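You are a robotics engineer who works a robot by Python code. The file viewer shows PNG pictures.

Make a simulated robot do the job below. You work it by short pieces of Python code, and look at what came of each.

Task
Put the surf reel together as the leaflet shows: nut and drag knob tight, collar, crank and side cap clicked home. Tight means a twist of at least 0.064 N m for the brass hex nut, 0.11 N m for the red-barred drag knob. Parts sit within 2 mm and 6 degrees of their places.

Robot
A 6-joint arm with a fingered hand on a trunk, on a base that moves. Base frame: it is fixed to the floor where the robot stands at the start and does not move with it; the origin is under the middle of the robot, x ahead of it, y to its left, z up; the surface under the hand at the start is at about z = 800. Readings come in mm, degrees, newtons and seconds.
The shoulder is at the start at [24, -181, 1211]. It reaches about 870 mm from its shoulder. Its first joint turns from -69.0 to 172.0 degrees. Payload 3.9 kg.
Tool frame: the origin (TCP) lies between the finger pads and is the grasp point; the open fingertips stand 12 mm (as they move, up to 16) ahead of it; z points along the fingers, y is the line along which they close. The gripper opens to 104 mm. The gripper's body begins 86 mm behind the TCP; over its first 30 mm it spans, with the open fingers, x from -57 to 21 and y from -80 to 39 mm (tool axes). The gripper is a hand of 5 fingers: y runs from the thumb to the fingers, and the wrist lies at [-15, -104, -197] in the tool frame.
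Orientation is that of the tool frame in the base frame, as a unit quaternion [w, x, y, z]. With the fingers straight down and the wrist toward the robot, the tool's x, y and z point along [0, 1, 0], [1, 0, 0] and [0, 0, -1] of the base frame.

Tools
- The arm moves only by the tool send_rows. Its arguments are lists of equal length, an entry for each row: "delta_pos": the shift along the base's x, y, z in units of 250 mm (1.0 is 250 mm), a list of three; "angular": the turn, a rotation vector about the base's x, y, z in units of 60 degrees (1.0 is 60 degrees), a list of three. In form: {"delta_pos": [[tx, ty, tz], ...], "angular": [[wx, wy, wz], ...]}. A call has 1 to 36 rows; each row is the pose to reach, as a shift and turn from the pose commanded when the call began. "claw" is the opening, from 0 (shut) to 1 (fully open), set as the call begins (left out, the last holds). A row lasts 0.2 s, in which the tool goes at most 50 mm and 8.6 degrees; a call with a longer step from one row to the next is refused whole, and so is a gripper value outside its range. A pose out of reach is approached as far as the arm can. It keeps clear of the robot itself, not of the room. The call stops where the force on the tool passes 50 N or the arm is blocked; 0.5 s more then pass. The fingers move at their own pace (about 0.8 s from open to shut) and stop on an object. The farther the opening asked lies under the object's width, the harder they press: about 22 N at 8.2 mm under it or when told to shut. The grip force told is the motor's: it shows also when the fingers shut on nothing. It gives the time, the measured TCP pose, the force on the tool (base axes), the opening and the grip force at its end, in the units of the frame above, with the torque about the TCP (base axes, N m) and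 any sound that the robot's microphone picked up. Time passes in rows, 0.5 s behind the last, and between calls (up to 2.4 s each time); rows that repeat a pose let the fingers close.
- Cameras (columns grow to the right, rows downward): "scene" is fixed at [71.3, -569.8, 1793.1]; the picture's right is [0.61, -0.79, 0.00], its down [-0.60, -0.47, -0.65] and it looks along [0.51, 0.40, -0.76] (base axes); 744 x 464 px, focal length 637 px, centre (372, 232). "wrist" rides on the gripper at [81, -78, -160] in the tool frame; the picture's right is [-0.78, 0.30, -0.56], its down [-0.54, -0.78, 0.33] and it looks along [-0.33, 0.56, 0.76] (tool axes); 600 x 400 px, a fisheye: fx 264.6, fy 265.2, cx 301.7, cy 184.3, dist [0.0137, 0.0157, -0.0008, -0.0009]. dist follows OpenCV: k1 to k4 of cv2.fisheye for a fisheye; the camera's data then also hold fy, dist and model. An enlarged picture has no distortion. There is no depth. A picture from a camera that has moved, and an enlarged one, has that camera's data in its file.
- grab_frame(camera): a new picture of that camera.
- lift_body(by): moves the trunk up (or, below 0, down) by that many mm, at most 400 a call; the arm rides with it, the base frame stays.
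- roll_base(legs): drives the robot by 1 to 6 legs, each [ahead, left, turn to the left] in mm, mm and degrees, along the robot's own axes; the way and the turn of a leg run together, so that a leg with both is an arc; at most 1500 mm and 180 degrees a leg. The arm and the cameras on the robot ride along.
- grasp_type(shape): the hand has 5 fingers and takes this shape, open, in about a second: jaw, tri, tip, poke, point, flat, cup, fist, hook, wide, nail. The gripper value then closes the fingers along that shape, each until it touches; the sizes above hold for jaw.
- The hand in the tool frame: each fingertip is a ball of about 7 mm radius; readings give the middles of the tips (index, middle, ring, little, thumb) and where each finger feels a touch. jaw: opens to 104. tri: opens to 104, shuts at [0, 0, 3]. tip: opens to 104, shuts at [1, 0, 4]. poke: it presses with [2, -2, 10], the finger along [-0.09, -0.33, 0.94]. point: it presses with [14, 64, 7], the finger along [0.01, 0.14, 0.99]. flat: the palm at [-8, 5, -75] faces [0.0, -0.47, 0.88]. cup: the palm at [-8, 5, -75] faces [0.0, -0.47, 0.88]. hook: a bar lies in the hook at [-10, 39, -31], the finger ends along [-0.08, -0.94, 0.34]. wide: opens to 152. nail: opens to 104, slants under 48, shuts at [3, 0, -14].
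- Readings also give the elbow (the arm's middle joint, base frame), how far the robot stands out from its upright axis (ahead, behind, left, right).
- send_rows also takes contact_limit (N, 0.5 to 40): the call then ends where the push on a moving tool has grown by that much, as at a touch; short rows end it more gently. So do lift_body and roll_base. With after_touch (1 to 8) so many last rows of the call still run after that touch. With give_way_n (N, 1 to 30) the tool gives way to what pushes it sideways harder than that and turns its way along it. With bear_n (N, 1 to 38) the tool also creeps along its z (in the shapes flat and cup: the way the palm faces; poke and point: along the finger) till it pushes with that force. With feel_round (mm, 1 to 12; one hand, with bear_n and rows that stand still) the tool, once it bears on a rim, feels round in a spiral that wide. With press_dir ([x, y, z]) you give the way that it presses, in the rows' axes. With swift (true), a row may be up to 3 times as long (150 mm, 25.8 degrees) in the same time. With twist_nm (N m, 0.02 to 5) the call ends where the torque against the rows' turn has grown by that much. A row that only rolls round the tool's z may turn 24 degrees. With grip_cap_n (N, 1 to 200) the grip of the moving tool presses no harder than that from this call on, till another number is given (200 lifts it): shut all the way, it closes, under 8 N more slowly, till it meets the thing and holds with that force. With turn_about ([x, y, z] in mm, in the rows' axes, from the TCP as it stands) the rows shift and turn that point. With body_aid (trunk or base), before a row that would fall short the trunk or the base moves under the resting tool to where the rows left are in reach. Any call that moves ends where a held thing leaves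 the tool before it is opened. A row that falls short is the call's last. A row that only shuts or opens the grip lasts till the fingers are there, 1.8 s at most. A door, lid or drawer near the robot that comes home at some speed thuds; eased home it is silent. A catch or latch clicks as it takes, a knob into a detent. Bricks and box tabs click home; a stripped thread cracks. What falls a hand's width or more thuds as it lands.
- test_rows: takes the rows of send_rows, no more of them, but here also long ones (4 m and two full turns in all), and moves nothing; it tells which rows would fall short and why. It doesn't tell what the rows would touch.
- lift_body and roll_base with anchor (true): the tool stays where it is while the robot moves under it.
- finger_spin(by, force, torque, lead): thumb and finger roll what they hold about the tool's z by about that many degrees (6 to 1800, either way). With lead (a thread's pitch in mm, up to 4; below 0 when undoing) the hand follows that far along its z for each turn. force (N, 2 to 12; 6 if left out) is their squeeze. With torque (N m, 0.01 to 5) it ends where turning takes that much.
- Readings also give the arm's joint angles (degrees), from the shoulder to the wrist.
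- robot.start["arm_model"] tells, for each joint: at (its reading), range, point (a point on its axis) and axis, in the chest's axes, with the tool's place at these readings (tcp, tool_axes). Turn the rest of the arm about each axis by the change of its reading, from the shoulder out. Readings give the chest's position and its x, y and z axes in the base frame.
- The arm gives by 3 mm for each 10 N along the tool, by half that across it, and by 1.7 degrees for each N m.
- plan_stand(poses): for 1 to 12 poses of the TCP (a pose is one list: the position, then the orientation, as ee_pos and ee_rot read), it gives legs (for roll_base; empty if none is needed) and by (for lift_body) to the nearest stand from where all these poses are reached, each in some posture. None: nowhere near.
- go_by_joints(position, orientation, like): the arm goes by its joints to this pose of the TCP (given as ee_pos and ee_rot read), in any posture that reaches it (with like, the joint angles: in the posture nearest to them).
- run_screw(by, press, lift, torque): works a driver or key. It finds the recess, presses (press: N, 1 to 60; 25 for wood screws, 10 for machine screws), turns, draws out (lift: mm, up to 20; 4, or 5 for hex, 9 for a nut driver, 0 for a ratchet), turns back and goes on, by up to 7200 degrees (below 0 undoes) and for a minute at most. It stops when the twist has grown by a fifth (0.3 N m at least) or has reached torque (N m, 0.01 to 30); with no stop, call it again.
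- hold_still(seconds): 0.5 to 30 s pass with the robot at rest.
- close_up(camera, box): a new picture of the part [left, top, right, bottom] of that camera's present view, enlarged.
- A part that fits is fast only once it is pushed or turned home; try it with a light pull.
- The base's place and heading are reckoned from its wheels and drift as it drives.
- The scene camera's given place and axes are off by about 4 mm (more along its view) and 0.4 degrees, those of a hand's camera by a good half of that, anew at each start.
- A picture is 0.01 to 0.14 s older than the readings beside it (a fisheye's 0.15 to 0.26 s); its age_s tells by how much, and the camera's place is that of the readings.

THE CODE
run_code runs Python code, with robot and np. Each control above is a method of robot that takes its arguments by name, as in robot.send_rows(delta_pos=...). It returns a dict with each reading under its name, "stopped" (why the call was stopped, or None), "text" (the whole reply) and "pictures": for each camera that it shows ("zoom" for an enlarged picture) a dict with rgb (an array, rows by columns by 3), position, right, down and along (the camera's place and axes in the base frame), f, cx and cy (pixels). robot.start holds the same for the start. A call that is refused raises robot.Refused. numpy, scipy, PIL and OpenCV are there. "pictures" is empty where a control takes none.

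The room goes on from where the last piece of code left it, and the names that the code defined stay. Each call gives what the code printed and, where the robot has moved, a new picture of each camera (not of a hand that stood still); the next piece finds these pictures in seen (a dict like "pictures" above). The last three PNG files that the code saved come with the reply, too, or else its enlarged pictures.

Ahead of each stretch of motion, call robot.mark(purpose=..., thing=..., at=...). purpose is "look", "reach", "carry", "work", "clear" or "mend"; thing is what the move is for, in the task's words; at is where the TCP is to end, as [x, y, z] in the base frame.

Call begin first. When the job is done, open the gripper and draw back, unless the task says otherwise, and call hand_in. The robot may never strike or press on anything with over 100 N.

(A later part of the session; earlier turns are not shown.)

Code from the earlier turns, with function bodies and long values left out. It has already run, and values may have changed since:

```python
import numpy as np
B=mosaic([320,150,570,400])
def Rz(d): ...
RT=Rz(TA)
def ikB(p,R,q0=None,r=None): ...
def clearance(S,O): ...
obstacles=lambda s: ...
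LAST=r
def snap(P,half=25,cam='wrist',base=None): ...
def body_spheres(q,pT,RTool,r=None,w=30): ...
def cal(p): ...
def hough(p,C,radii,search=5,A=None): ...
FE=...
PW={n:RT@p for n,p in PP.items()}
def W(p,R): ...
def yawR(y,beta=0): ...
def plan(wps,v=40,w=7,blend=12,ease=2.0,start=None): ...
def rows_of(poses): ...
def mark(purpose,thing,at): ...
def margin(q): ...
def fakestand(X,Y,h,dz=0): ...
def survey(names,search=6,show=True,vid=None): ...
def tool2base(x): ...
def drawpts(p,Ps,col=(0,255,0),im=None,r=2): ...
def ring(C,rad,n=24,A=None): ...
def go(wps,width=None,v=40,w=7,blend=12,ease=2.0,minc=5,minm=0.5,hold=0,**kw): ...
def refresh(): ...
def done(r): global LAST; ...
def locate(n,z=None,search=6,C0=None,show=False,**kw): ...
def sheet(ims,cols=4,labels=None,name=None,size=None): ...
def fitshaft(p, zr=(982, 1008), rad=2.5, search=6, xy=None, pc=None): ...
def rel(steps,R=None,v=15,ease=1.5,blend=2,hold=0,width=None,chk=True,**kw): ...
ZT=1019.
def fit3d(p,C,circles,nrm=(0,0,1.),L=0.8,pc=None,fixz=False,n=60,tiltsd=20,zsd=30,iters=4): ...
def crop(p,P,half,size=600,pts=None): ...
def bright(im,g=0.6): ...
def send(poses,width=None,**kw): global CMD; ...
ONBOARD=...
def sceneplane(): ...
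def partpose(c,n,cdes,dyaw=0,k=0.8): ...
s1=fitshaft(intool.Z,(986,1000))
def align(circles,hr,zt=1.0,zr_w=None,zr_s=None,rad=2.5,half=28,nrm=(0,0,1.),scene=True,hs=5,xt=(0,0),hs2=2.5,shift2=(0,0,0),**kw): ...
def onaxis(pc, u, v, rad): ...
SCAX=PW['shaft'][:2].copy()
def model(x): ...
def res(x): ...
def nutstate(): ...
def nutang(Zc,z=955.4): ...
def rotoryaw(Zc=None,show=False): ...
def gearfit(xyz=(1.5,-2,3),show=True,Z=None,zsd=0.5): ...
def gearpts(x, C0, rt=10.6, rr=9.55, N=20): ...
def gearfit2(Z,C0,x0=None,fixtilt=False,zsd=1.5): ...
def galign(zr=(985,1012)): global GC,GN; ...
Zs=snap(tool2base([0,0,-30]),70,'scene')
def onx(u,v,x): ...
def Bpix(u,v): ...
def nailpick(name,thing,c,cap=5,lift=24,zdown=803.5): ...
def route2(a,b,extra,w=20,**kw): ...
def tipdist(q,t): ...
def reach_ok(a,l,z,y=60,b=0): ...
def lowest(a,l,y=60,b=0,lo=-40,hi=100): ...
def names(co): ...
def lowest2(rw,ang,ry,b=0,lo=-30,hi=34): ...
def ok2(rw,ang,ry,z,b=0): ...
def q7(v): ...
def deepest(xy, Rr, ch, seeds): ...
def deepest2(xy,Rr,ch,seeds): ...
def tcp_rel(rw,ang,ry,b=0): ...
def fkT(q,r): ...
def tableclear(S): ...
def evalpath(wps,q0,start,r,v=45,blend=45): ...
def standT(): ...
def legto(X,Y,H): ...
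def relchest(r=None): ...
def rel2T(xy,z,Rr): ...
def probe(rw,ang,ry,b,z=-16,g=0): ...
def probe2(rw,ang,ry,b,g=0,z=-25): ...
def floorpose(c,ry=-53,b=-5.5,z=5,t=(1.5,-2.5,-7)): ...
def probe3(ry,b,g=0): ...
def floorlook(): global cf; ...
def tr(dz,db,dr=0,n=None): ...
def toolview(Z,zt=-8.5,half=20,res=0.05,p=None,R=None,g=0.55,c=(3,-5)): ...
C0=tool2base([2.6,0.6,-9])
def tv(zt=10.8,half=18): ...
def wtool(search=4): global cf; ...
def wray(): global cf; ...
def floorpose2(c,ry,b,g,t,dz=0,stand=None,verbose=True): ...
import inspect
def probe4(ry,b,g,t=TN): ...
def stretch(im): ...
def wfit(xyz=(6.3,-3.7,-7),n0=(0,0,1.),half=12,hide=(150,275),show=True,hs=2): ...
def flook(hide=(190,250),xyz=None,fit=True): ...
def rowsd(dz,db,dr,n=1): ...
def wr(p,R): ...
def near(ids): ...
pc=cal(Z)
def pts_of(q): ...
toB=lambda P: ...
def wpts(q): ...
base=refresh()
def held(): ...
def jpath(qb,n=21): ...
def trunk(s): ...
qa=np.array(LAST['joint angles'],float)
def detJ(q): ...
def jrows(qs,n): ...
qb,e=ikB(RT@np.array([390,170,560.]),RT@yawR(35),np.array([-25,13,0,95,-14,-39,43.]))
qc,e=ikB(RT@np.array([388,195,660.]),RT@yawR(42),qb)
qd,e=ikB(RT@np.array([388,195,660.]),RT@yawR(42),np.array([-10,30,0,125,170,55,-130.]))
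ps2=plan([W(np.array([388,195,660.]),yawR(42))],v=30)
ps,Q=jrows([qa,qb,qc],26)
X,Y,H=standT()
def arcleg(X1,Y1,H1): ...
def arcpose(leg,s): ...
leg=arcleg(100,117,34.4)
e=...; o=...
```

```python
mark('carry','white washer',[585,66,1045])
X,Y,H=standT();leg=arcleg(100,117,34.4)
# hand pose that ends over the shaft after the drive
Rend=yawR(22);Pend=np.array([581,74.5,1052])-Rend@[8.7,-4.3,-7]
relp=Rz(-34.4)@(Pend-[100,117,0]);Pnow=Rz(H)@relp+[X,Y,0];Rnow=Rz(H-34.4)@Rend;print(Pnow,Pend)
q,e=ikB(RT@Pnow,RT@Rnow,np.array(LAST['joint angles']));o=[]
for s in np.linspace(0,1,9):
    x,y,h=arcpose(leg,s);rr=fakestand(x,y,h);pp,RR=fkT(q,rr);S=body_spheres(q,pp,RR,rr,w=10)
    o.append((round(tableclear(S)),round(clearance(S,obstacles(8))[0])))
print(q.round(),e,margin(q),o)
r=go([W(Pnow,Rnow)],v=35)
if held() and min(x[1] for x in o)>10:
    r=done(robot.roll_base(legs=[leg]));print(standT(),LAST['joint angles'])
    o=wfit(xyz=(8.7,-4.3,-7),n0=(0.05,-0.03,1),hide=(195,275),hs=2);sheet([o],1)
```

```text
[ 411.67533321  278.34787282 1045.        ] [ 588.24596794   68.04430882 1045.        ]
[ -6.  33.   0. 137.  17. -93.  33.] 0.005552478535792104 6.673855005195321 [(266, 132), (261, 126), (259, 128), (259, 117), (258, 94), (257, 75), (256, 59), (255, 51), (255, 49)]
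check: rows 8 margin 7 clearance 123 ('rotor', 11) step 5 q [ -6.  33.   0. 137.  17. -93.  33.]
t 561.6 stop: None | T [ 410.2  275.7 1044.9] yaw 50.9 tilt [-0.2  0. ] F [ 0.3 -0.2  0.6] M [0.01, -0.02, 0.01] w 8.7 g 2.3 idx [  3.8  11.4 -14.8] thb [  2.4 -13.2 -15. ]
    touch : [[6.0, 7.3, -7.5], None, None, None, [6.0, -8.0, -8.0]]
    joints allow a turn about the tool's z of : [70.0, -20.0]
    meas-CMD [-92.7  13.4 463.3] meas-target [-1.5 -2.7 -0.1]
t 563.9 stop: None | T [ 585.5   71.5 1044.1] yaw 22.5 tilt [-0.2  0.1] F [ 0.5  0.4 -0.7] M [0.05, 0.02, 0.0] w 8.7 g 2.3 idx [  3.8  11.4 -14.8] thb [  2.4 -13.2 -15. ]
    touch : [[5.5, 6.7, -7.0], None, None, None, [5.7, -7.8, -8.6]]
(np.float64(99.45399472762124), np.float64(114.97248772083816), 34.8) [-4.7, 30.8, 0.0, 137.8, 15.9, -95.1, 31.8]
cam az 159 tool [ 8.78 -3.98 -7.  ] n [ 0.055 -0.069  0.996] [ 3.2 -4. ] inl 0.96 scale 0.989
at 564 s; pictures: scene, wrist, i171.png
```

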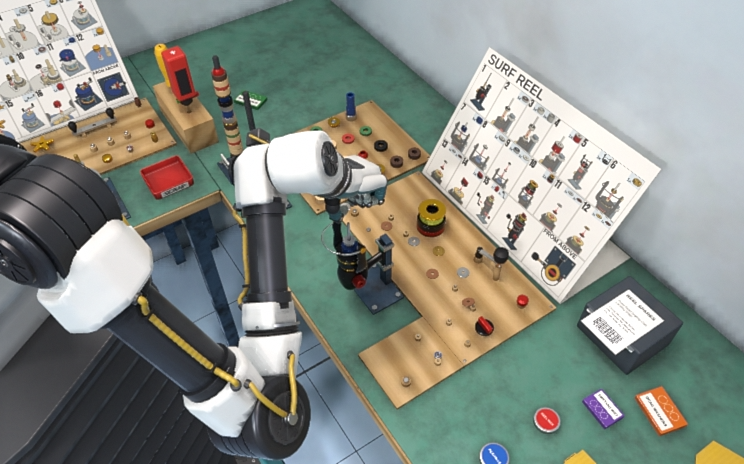

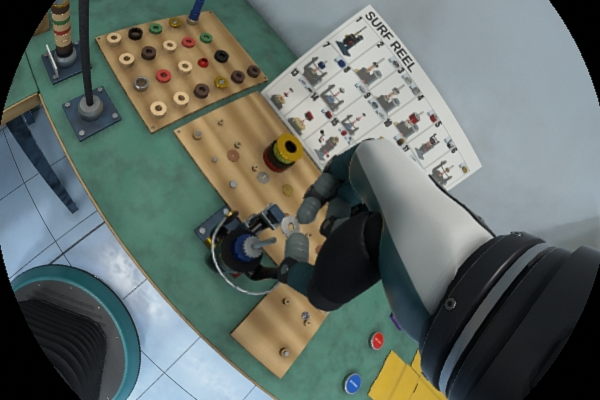

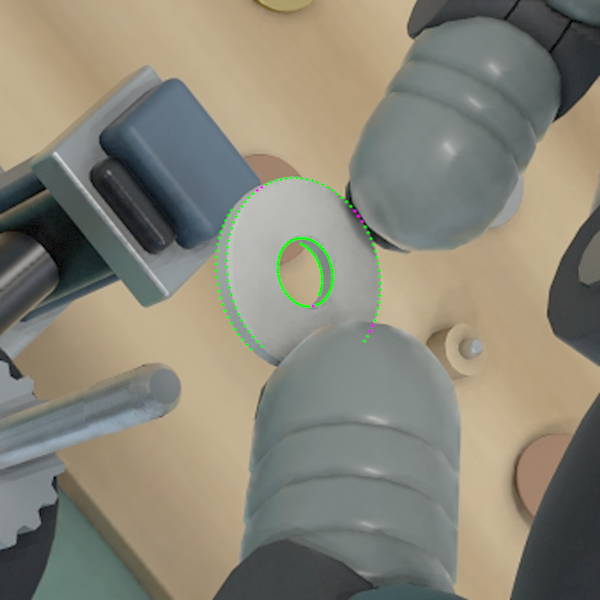

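```python
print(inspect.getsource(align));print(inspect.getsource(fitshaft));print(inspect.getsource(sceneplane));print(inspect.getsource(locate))
SV=survey(['shaft','spool','w1','w2','w3','w4','bb'],search=12)
```

```text
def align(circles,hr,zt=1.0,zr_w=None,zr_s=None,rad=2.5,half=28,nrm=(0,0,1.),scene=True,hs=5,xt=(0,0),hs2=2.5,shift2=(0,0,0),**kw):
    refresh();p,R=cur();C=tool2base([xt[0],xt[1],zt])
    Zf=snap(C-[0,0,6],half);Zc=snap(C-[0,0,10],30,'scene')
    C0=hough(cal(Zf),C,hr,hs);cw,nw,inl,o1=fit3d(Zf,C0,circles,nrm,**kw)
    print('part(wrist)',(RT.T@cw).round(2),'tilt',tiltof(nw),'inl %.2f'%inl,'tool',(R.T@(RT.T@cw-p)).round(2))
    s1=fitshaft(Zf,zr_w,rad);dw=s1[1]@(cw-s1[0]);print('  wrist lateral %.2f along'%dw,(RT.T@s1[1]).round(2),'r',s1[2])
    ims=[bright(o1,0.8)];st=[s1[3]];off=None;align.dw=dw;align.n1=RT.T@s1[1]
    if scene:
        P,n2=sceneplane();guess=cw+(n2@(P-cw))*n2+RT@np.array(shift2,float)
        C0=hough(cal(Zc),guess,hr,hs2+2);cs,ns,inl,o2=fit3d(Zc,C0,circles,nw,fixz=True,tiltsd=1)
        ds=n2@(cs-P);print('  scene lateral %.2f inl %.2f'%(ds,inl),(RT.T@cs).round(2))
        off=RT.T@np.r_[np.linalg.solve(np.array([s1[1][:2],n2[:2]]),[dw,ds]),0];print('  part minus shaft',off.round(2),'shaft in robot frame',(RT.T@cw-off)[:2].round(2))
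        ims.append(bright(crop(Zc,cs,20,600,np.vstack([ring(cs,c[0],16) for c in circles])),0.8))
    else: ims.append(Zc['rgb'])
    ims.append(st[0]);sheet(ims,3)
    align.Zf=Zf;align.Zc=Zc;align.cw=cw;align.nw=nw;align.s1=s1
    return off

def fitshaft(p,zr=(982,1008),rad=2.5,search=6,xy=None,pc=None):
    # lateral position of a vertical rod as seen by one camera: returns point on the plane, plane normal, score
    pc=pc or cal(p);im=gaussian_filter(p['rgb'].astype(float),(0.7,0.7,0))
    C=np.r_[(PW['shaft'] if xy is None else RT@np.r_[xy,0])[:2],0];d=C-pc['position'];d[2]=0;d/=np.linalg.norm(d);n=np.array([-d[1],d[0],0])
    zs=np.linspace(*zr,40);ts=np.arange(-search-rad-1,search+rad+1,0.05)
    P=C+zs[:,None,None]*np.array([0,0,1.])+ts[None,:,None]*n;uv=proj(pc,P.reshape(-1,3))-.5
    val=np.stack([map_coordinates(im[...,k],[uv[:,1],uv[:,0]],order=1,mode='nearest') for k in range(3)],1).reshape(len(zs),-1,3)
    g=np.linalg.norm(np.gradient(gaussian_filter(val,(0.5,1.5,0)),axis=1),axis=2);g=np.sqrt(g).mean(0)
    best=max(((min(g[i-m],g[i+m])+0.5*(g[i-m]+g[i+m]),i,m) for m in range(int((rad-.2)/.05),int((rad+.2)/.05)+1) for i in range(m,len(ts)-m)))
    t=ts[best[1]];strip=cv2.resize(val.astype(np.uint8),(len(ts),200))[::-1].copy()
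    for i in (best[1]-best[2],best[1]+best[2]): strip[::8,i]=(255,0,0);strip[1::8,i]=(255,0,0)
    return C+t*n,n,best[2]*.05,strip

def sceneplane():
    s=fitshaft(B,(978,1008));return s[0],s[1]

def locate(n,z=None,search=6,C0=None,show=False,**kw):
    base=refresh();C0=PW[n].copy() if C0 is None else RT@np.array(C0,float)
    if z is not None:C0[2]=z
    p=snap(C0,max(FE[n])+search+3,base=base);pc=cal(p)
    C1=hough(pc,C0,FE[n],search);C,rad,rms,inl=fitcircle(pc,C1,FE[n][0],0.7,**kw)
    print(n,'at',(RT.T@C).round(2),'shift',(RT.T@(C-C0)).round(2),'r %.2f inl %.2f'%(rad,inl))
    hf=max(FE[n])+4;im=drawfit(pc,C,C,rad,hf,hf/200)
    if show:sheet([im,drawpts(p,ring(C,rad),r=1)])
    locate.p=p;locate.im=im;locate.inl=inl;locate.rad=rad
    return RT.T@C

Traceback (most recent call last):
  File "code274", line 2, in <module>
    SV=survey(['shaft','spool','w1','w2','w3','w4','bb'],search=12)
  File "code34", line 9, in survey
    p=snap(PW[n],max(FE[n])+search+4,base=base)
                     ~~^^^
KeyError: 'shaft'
at 564 s; pictures: none, as the robot has not moved
```

```python
print(FE)
SV=survey(['spool','w1','w2','w3','w4','bb'],search=12)
base=refresh();Zs=snap(RT@np.array([581,74.5,1005.]),30,base=base);s1=fitshaft(Zs,(985,1012),2.5,search=10);print(RT.T@s1[0],RT.T@s1[1],s1[2])
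pc=cal(Zs);C0=hough(pc,RT@np.array([581,74.5,1019.]),[1.7,2.5],10);print('tip',RT.T@C0)
sheet([drawpts(Zs,np.vstack([ring(C0,1.7,12),ring(C0-[0,0,0.8],2.5,12)]),r=1),s1[3]],2)
```

```text
{'bear': (9.4, 6.7), 'sleeve': (5.5, 7), 'clutch': (7.7, 12.5), 'w1': (12, 3.1), 'w2': (12, 3.1), 'w3': (12, 3.1), 'w4': (12, 3.1), 'w5': (12, 3.1), 'spool': (12.7, 27.5), 'blue': (4.7, 13.4), 'collar': (17.7, 5.5), 'white': (7.95, 2.85), 'rotor': (23.25, 5.4), 'nut': (5.25, 8.2), 'gear': (3.0, 10.2)}
spool shift [-5.35 -2.22  0.  ] r 12.64 inl 1.00
w1 shift [-4.99 -2.4   0.  ] r 11.98 inl 0.93
w2 shift [-5.07 -2.36  0.  ] r 11.89 inl 0.85
w3 shift [-5.13 -2.37  0.  ] r 11.74 inl 0.72
w4 shift [1.3  4.29 0.  ] r 12.32 inl 0.58
Traceback (most recent call last):
  File "code275", line 2, in <module>
    SV=survey(['spool','w1','w2','w3','w4','bb'],search=12)
  File "code34", line 9, in survey
    p=snap(PW[n],max(FE[n])+search+4,base=base)
                     ~~^^^
KeyError: 'bb'
at 564 s; pictures: 1791_zoom.png, 1792_zoom.png, 1793_zoom.png
```

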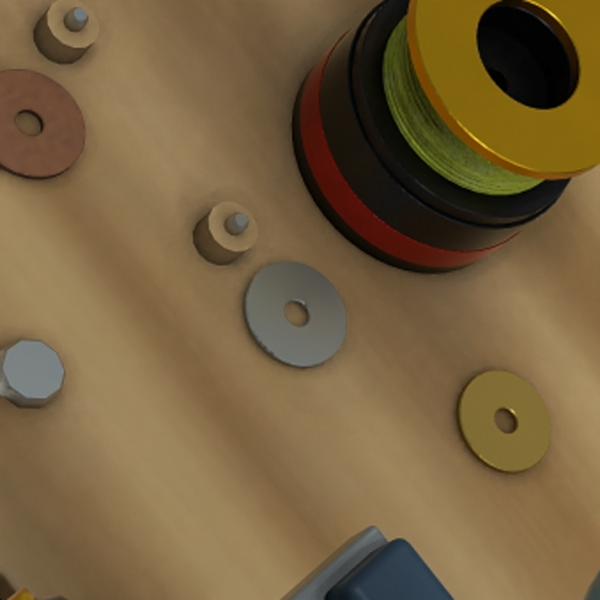

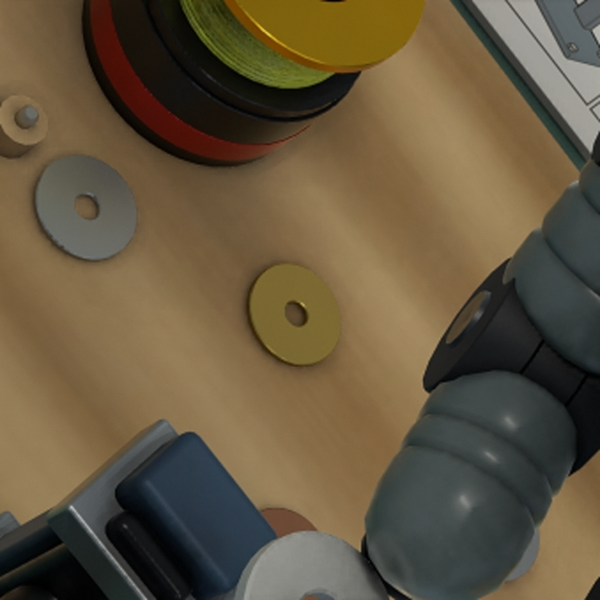

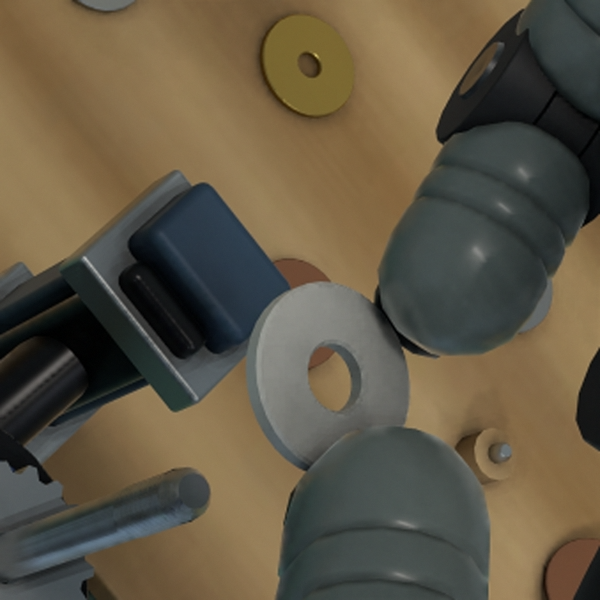

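```python
base=refresh();Zs=snap(RT@np.array([578,72.5,1005.]),25,base=base);s1=fitshaft(Zs,(985,1012),2.5,search=10);print(RT.T@s1[0],RT.T@s1[1],s1[2])
pc=cal(Zs);C0=hough(pc,RT@np.array([578,72.5,1019.]),[1.7],5);print('tip',RT.T@C0)
CWv=[(7.95,0,lambda th:~((th>195)&(th<275))),(2.85,0)]
off=align(CWv,[2.85,7.95],zt=-7,zr_w=(985,1012),xt=(8.8,-4),zsd=0.5,half=45,hs=3,hs2=5)
```

```text
[581.5792224   70.78550731   0.        ] [0.36522827 0.93091799 0.        ] 2.6500000000000004
tip [ 578.15   72.35 1019.  ]
part(wrist) [ 576.68   78.34 1052.66] tilt [ 3.5 -4.2] inl 0.90 tool [ 8.75 -3.99 -7.  ]
  wrist lateral 5.24 along [0.37 0.93 0.  ] r 2.6500000000000004
  scene lateral 2.87 inl 0.70 [ 582.23   79.35 1052.66]
  part minus shaft [-0.16  5.69  0.  ] shaft in robot frame [576.84  72.64]
at 564 s; pictures: i172.png
```

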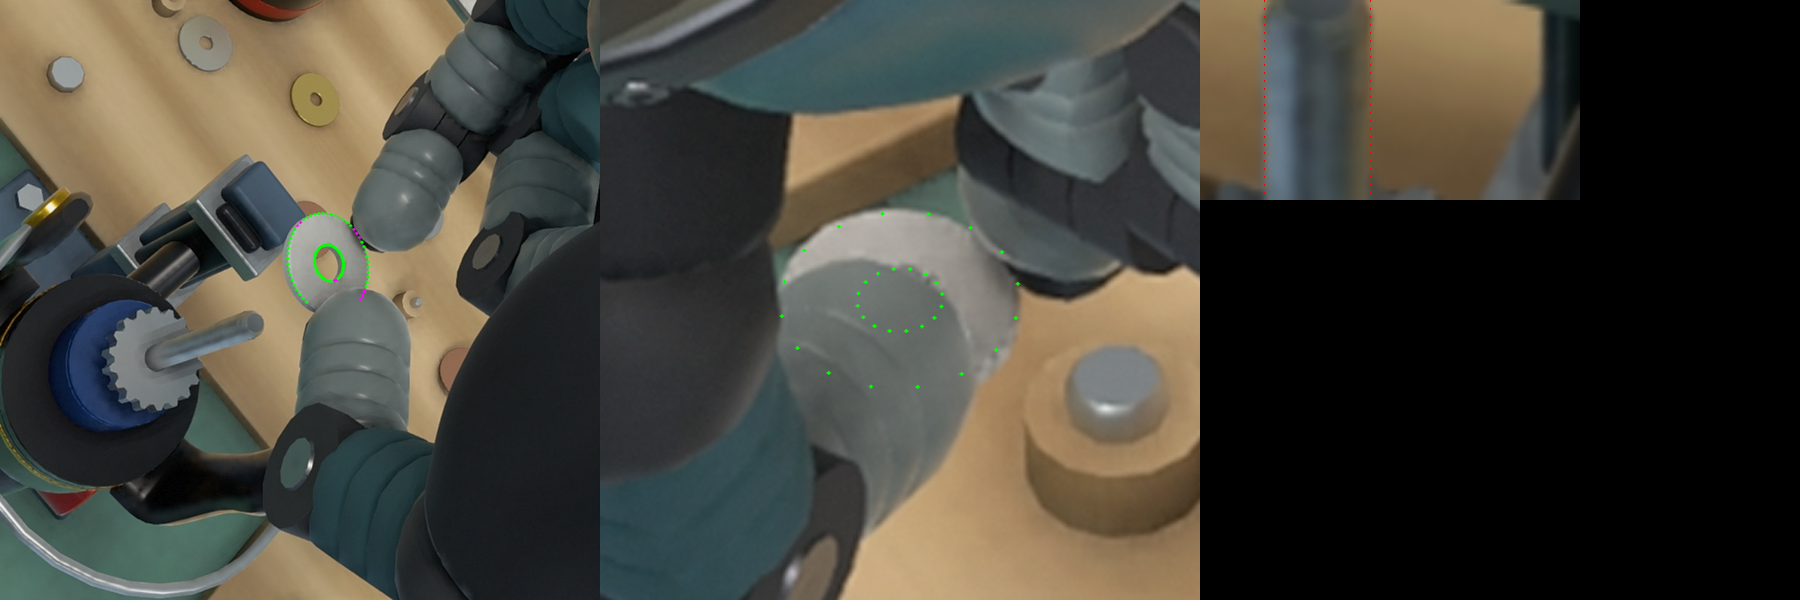

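```python
c=RT.T@align.cw;n=RT.T@align.nw;cdes=np.r_[(c-off)[:2]+[0.3,0],1027]
wp=partpose(c,n,cdes,k=0.9);print(wp[0])
mark('carry','white washer',wp[0]+[0,0,-10])
r=go([W(wp[0]+[0,0,7],wp[1]),wp],v=8,w=3,blend=3,hold=2,minc=-5)
off=align(CWv,[2.85,7.95],zt=-7,zr_w=(985,1012),xt=(8.8,-4),zsd=0.5,half=26,hs=3,hs2=3)
```

```text
[ 584.48454454   65.63540858 1020.80183694]
check: rows 8 margin 6 clearance 28 ('shaft', 27) step 4 q [ -7.  24.   0. 135.   7. -91.  24.]
t 565.6 stop: None | T [ 585.6   65.5 1019.9] yaw 22.5 tilt [ 3.1 -3.8] F [0.1 0.3 0.2] M [-0.03, 0.01, 0.0] w 8.7 g 2.1 idx [  3.8  11.4 -14.8] thb [  2.4 -13.2 -15. ]
    mean force : [0.28, -0.14, -0.07]
    touch : [[6.0, 6.9, -7.1], None, None, None, [7.3, -7.4, -7.7]]
    joints allow a turn about the tool's z of : [80.0, -110.0]
    meas-CMD [  81.9 -190.6  463.2] meas-target [ 1.1 -0.1 -0.9]
part(wrist) [ 578.07   74.03 1027.42] tilt [ 0.  -0.5] inl 0.88 tool [ 8.72 -3.94 -6.99]
  wrist lateral 0.52 along [0.38 0.92 0.  ] r 2.6
  scene lateral -0.20 inl 0.71 [ 582.58   73.57 1027.42]
  part minus shaft [0.43 0.38 0.  ] shaft in robot frame [577.64  73.66]
at 566 s; pictures: scene, wrist, i173.png
```

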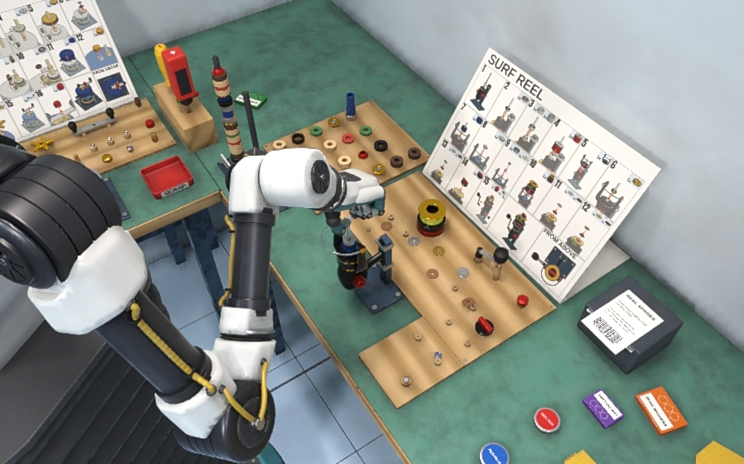

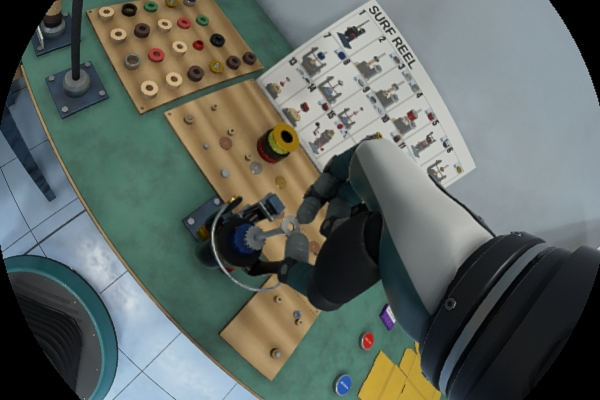

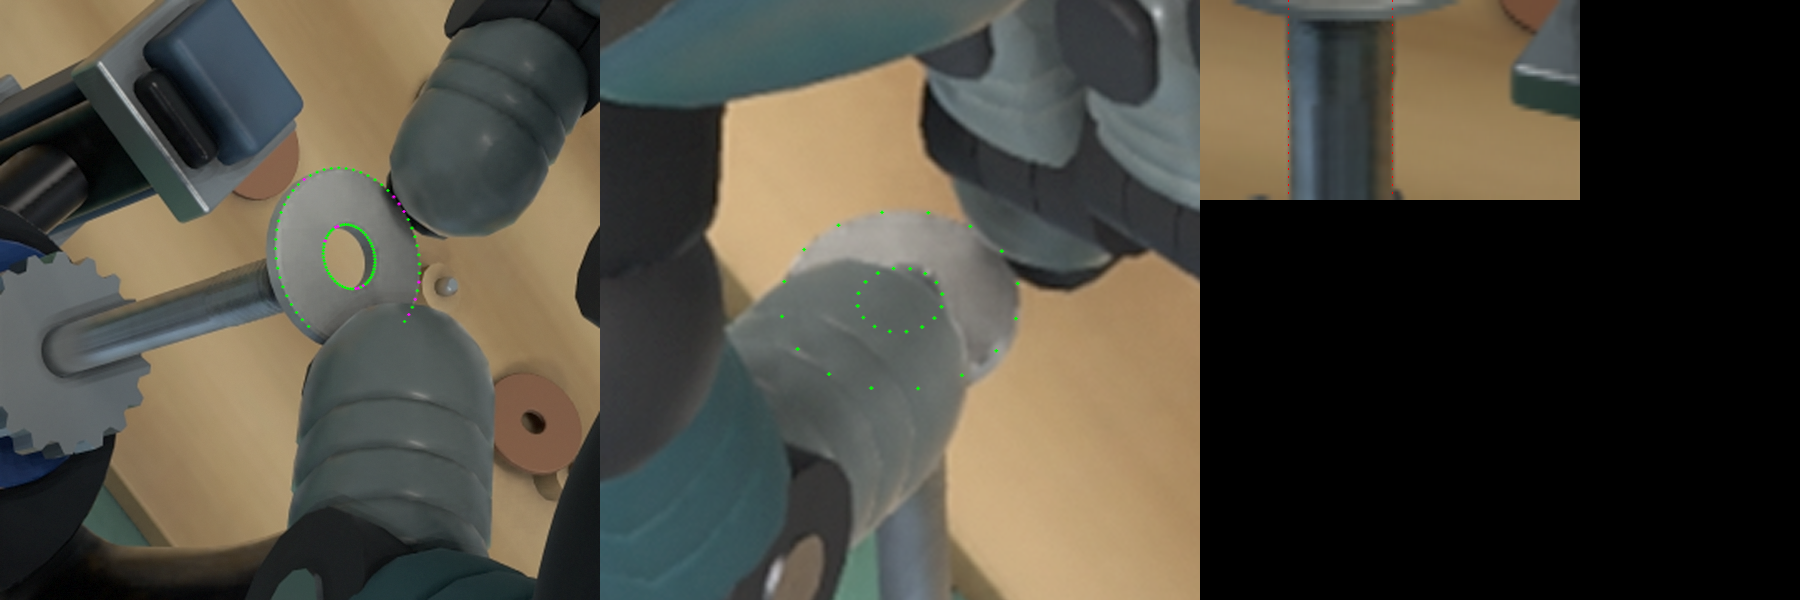

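```python
r=rel([[-0.25,-0.15,-4.6]],v=2.5,ease=1,hold=2)
off=align(CWv,[2.85,7.95],zt=-7,zr_w=(985,1008),xt=(8.8,-4),zsd=0.5,half=20,hs=2,hs2=2)
```

```text
t 566.5 stop: None | T [ 585.8   65.8 1013.6] yaw 22.5 tilt [ 3.2 -3.7] F [-0.   0.7  0.7] M [0.04, 0.02, 0.01] w 8.7 g 2.8 idx [  3.8  11.4 -14.8] thb [  2.4 -13.2 -15. ]
    mean force : [-0.39, -0.15, -0.03]
    touch : [[6.2, 6.7, -7.8], None, None, None, [7.2, -7.8, -7.6]]
    joints allow a turn about the tool's z of : [80.0, -110.0]
    meas-CMD [  82.4 -190.2  461.5] meas-target [ 0.7 -1.1 -3. ]
part(wrist) [ 578.81   74.82 1022.45] tilt [-0.2 -0.5] inl 0.79 tool [ 8.78 -3.94 -7.  ]
  wrist lateral 0.94 along [0.39 0.92 0.  ] r 2.6
  scene lateral 0.18 inl 0.82 [ 582.8    74.77 1022.45]
  part minus shaft [0.28 0.9  0.  ] shaft in robot frame [578.53  73.92]
at 567 s; pictures: scene, wrist, i174.png
```

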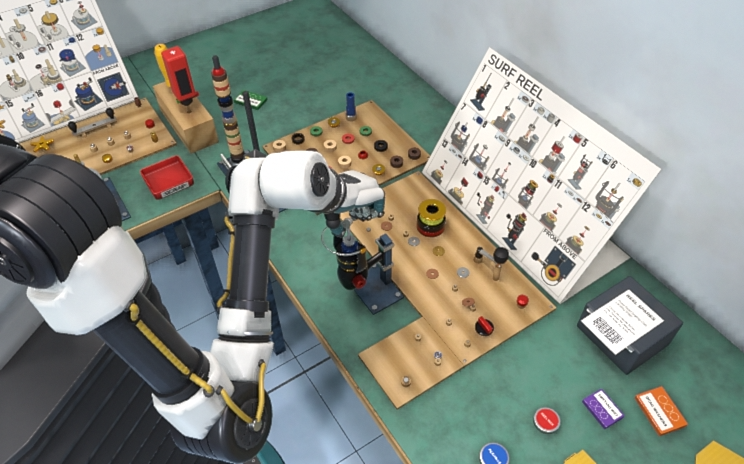

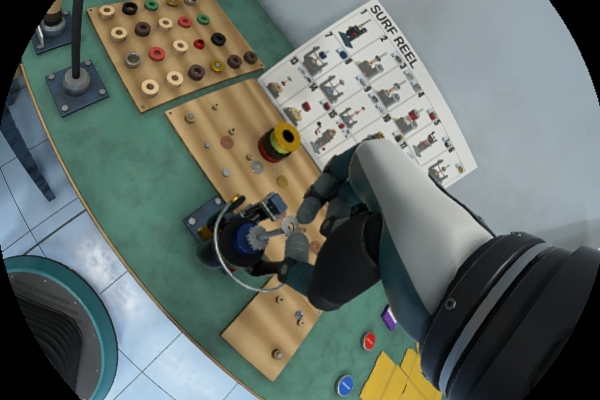

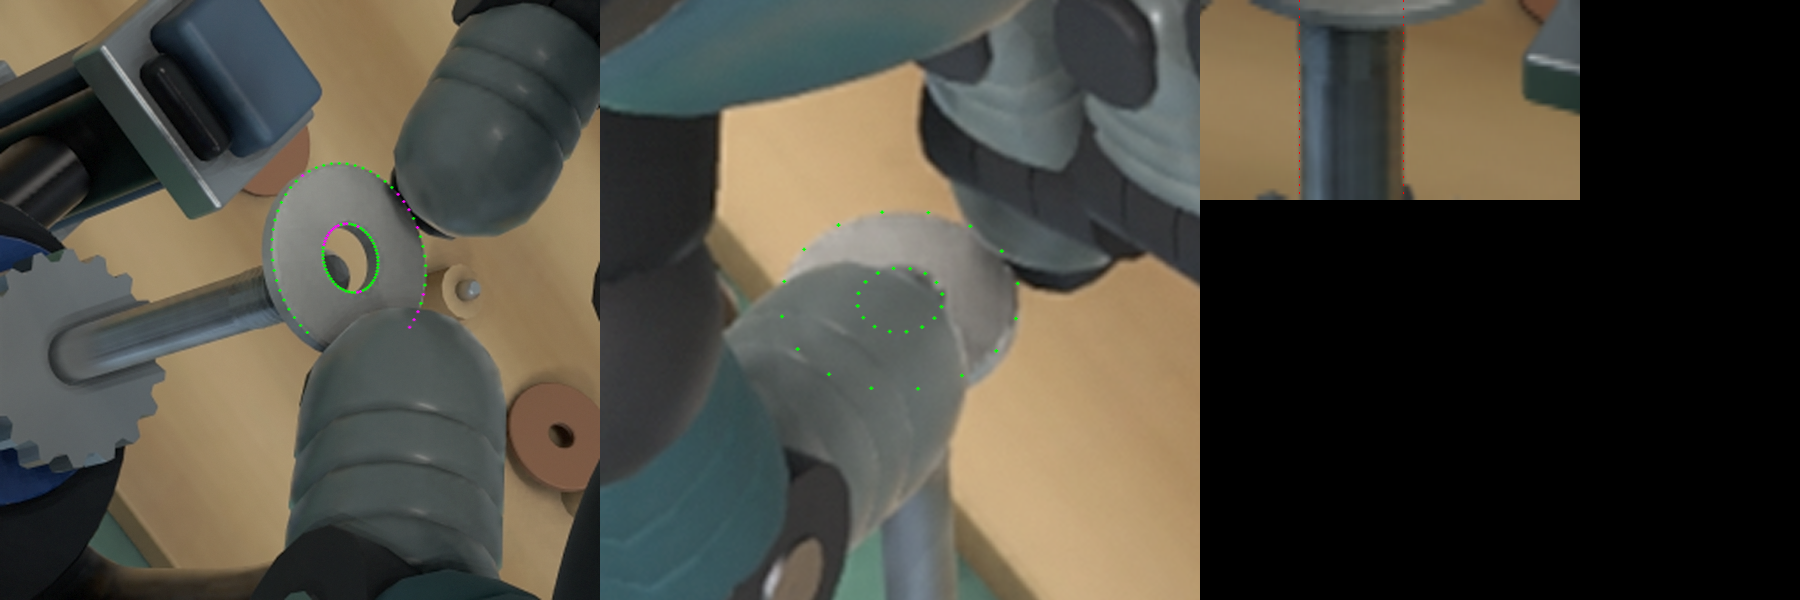

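```python
r=rel([[-0.15,-0.6,0]],v=2.5,ease=1,hold=1)
off=align(CWv,[2.85,7.95],zt=-7,zr_w=(985,1008),xt=(8.8,-4),zsd=0.5,half=20,hs=2,hs2=2)
# height of the washer from the scene camera, given its xy on the shaft's axis
def scene_z(off,circles,hr):
    Zc=align.Zc;pc=cal(Zc);P,n2=sceneplane();cs=hough(pc,align.cw+(n2@(P-align.cw))*n2,hr,4);cs,ns,inl,o=fit3d(Zc,cs,circles,align.nw,fixz=True,tiltsd=1)
    tgt=SCAX+(RT@off)[:2];c0=np.array(pc['position']);d=cs-c0;s=((tgt-c0[:2])@d[:2])/(d[:2]@d[:2]);return (c0+s*d)[2]
print('top of washer by scene',scene_z(off,CWv,[7.95]),'tip by scene',ZT)
```

```text
t 567.0 stop: None | T [ 585.6   65.1 1015.3] yaw 22.5 tilt [ 3.2 -3.7] F [-0.2 -0.5  0.6] M [0.0, 0.04, 0.0] w 8.7 g 2.9 idx [  3.8  11.4 -14.8] thb [  2.4 -13.2 -15. ]
    touch : [[5.2, 7.3, -7.6], None, None, None, [7.0, -8.5, -8.7]]
    joints allow a turn about the tool's z of : [80.0, -110.0]
    meas-CMD [  82.3 -190.3  463.2] meas-target [-0.4 -2.1 -1. ]
part(wrist) [ 578.09   74.49 1021.78] tilt [-0.  -0.3] inl 0.87 tool [ 8.79 -3.94 -7.  ]
  wrist lateral 0.82 along [0.39 0.92 0.  ] r 2.6
  scene lateral 0.04 inl 0.80 [ 582.65   74.21 1021.78]
  part minus shaft [0.36 0.74 0.  ] shaft in robot frame [577.74  73.75]
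top of washer by scene 1020.6970674470252 tip by scene 1019.0
at 567 s; pictures: scene, wrist, i175.png
```

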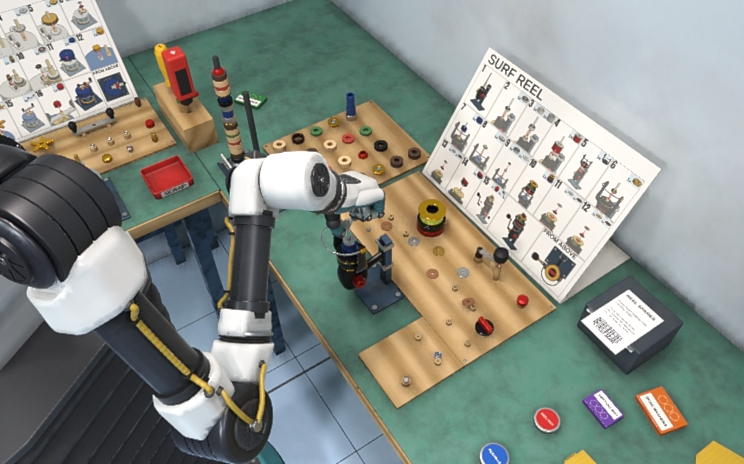

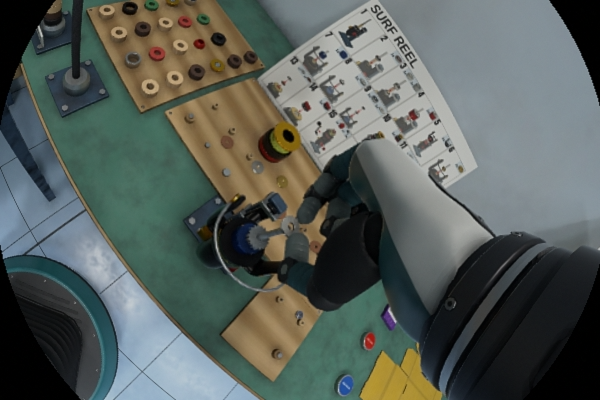

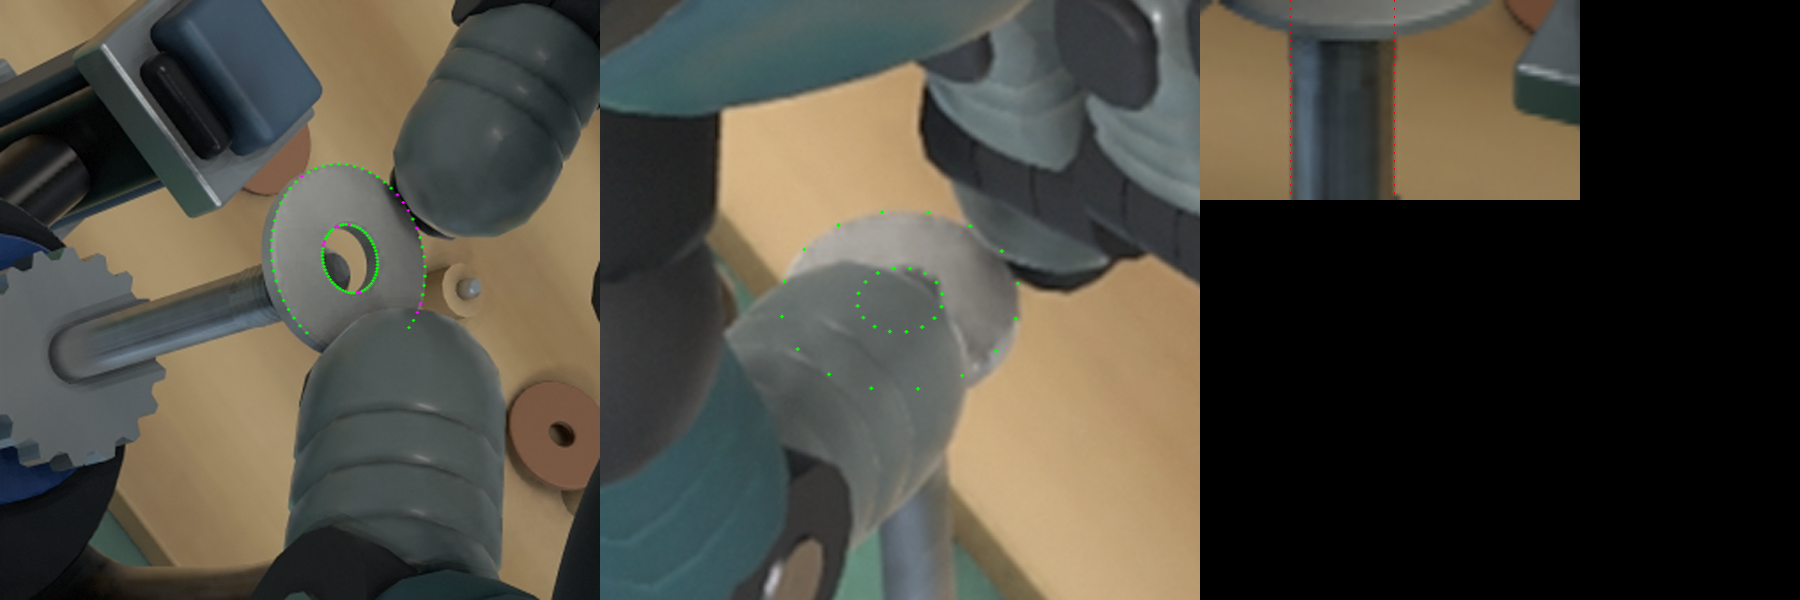

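```python
base=refresh();C=tool2base([8.79,-3.94,-7]);Zw=snap(C,9,base=base)
cw,nw,inl,o1=fit3d(Zw,hough(cal(Zw),C,[2.85],1.5),CWv,zsd=0.5,L=0.4)
ims=[]
for dz,d in ((3.0,0.0),(1.8,0.9)):
    v=cw-np.array(cal(Zw)['position']);v[2]=0;v/=np.linalg.norm(v);nl=np.array([-v[1],v[0],0])
    tip=cw-v*d-nl*0.8-[0,0,dz]
    im=bright(crop(Zw,cw-[0,0,1],5,600,np.vstack([ring(tip,1.7,24),ring(tip-[0,0,0.8],2.5,24)])),0.7);ims.append(im)
ims.append(bright(crop(Zw,cw-[0,0,1],5,600),0.7))
Zc=snap(np.r_[SCAX,1020],30,'scene')
for zz in (1020.7,1022):
    cs=np.r_[SCAX+(RT@off)[:2],zz];ims.append(bright(crop(Zc,cs,12,600,np.vstack([ring(cs,7.95,40),ring(cs,2.85,16)])),0.8))
Bz=crop(B,np.r_[SCAX,1019],12,600,ring(np.r_[SCAX,1019],1.7,12));ims.append(Bz)
sheet(ims,3)
```

```text
at 567 s; pictures: i176.png
```

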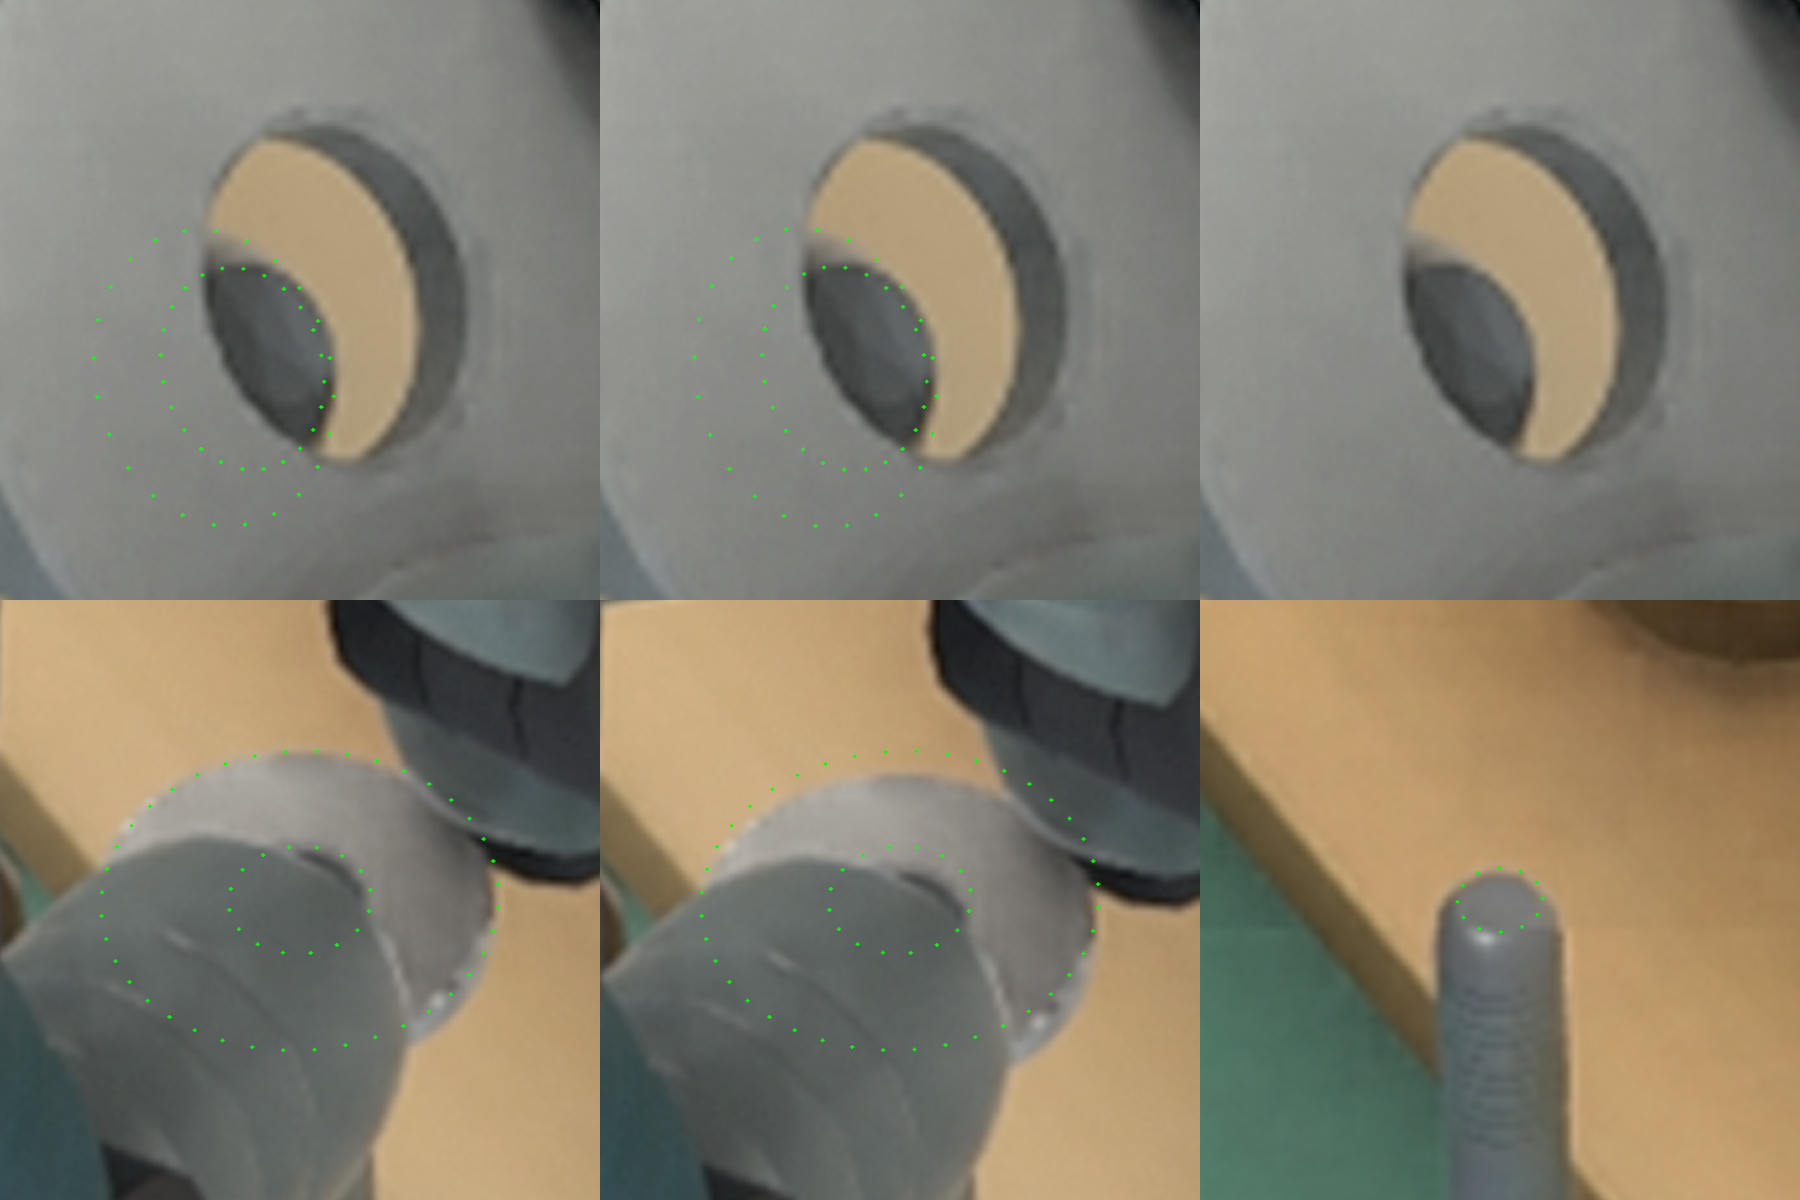

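```python
r=rel([[-0.55,-0.6,0.1]],v=2.5,ease=1,hold=1)
def holeview(xt=(8.79,-3.94,-7),circ=None,hr=2.85,half=5):
    base=refresh();C=tool2base(xt);Zw=snap(C,half+5,base=base)
    cw,nw,inl,o1=fit3d(Zw,hough(cal(Zw),C,[hr],1.5),circ or CWv,zsd=0.5,L=0.4)
    pts=np.array([cw-[0,0,k] for k in np.arange(0,6,1.)])
    return bright(crop(Zw,cw-[0,0,1],half,600,np.vstack([pts,ring(cw-[0,0,2.5],1.7,16)])),0.7)
off=align(CWv,[2.85,7.95],zt=-7,zr_w=(985,1008),xt=(8.8,-4),zsd=0.5,half=20,hs=2,hs2=2)
print('top of washer by scene',scene_z(off,CWv,[7.95]))
sheet([holeview()],1)
```

```text
t 567.7 stop: None | T [ 583.3   65.2 1016.2] yaw 22.5 tilt [ 3.2 -3.7] F [ 0.1 -0.6 -0.6] M [-0.03, 0.0, -0.04] w 8.7 g 2.4 idx [  3.8  11.4 -14.8] thb [  2.4 -13.2 -15. ]
    touch : [[5.9, 6.7, -6.9], None, None, None, [7.1, -7.9, -7.6]]
    joints allow a turn about the tool's z of : [30.0, -110.0]
    meas-CMD [  80.5 -189.6  464. ] meas-target [-1.6 -1.6  0.5]
part(wrist) [ 577.37   72.03 1023.28] tilt [-0.2 -0.5] inl 0.80 tool [ 8.78 -3.93 -7.  ]
  wrist lateral -0.84 along [0.37 0.93 0.  ] r 2.5500000000000003
  scene lateral 0.98 inl 0.75 [ 580.85   72.87 1023.28]
  part minus shaft [-1.32 -0.38  0.  ] shaft in robot frame [578.69  72.41]
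top of washer by scene 1021.9455402460707
at 568 s; pictures: scene, wrist, i177.png, i178.png
```

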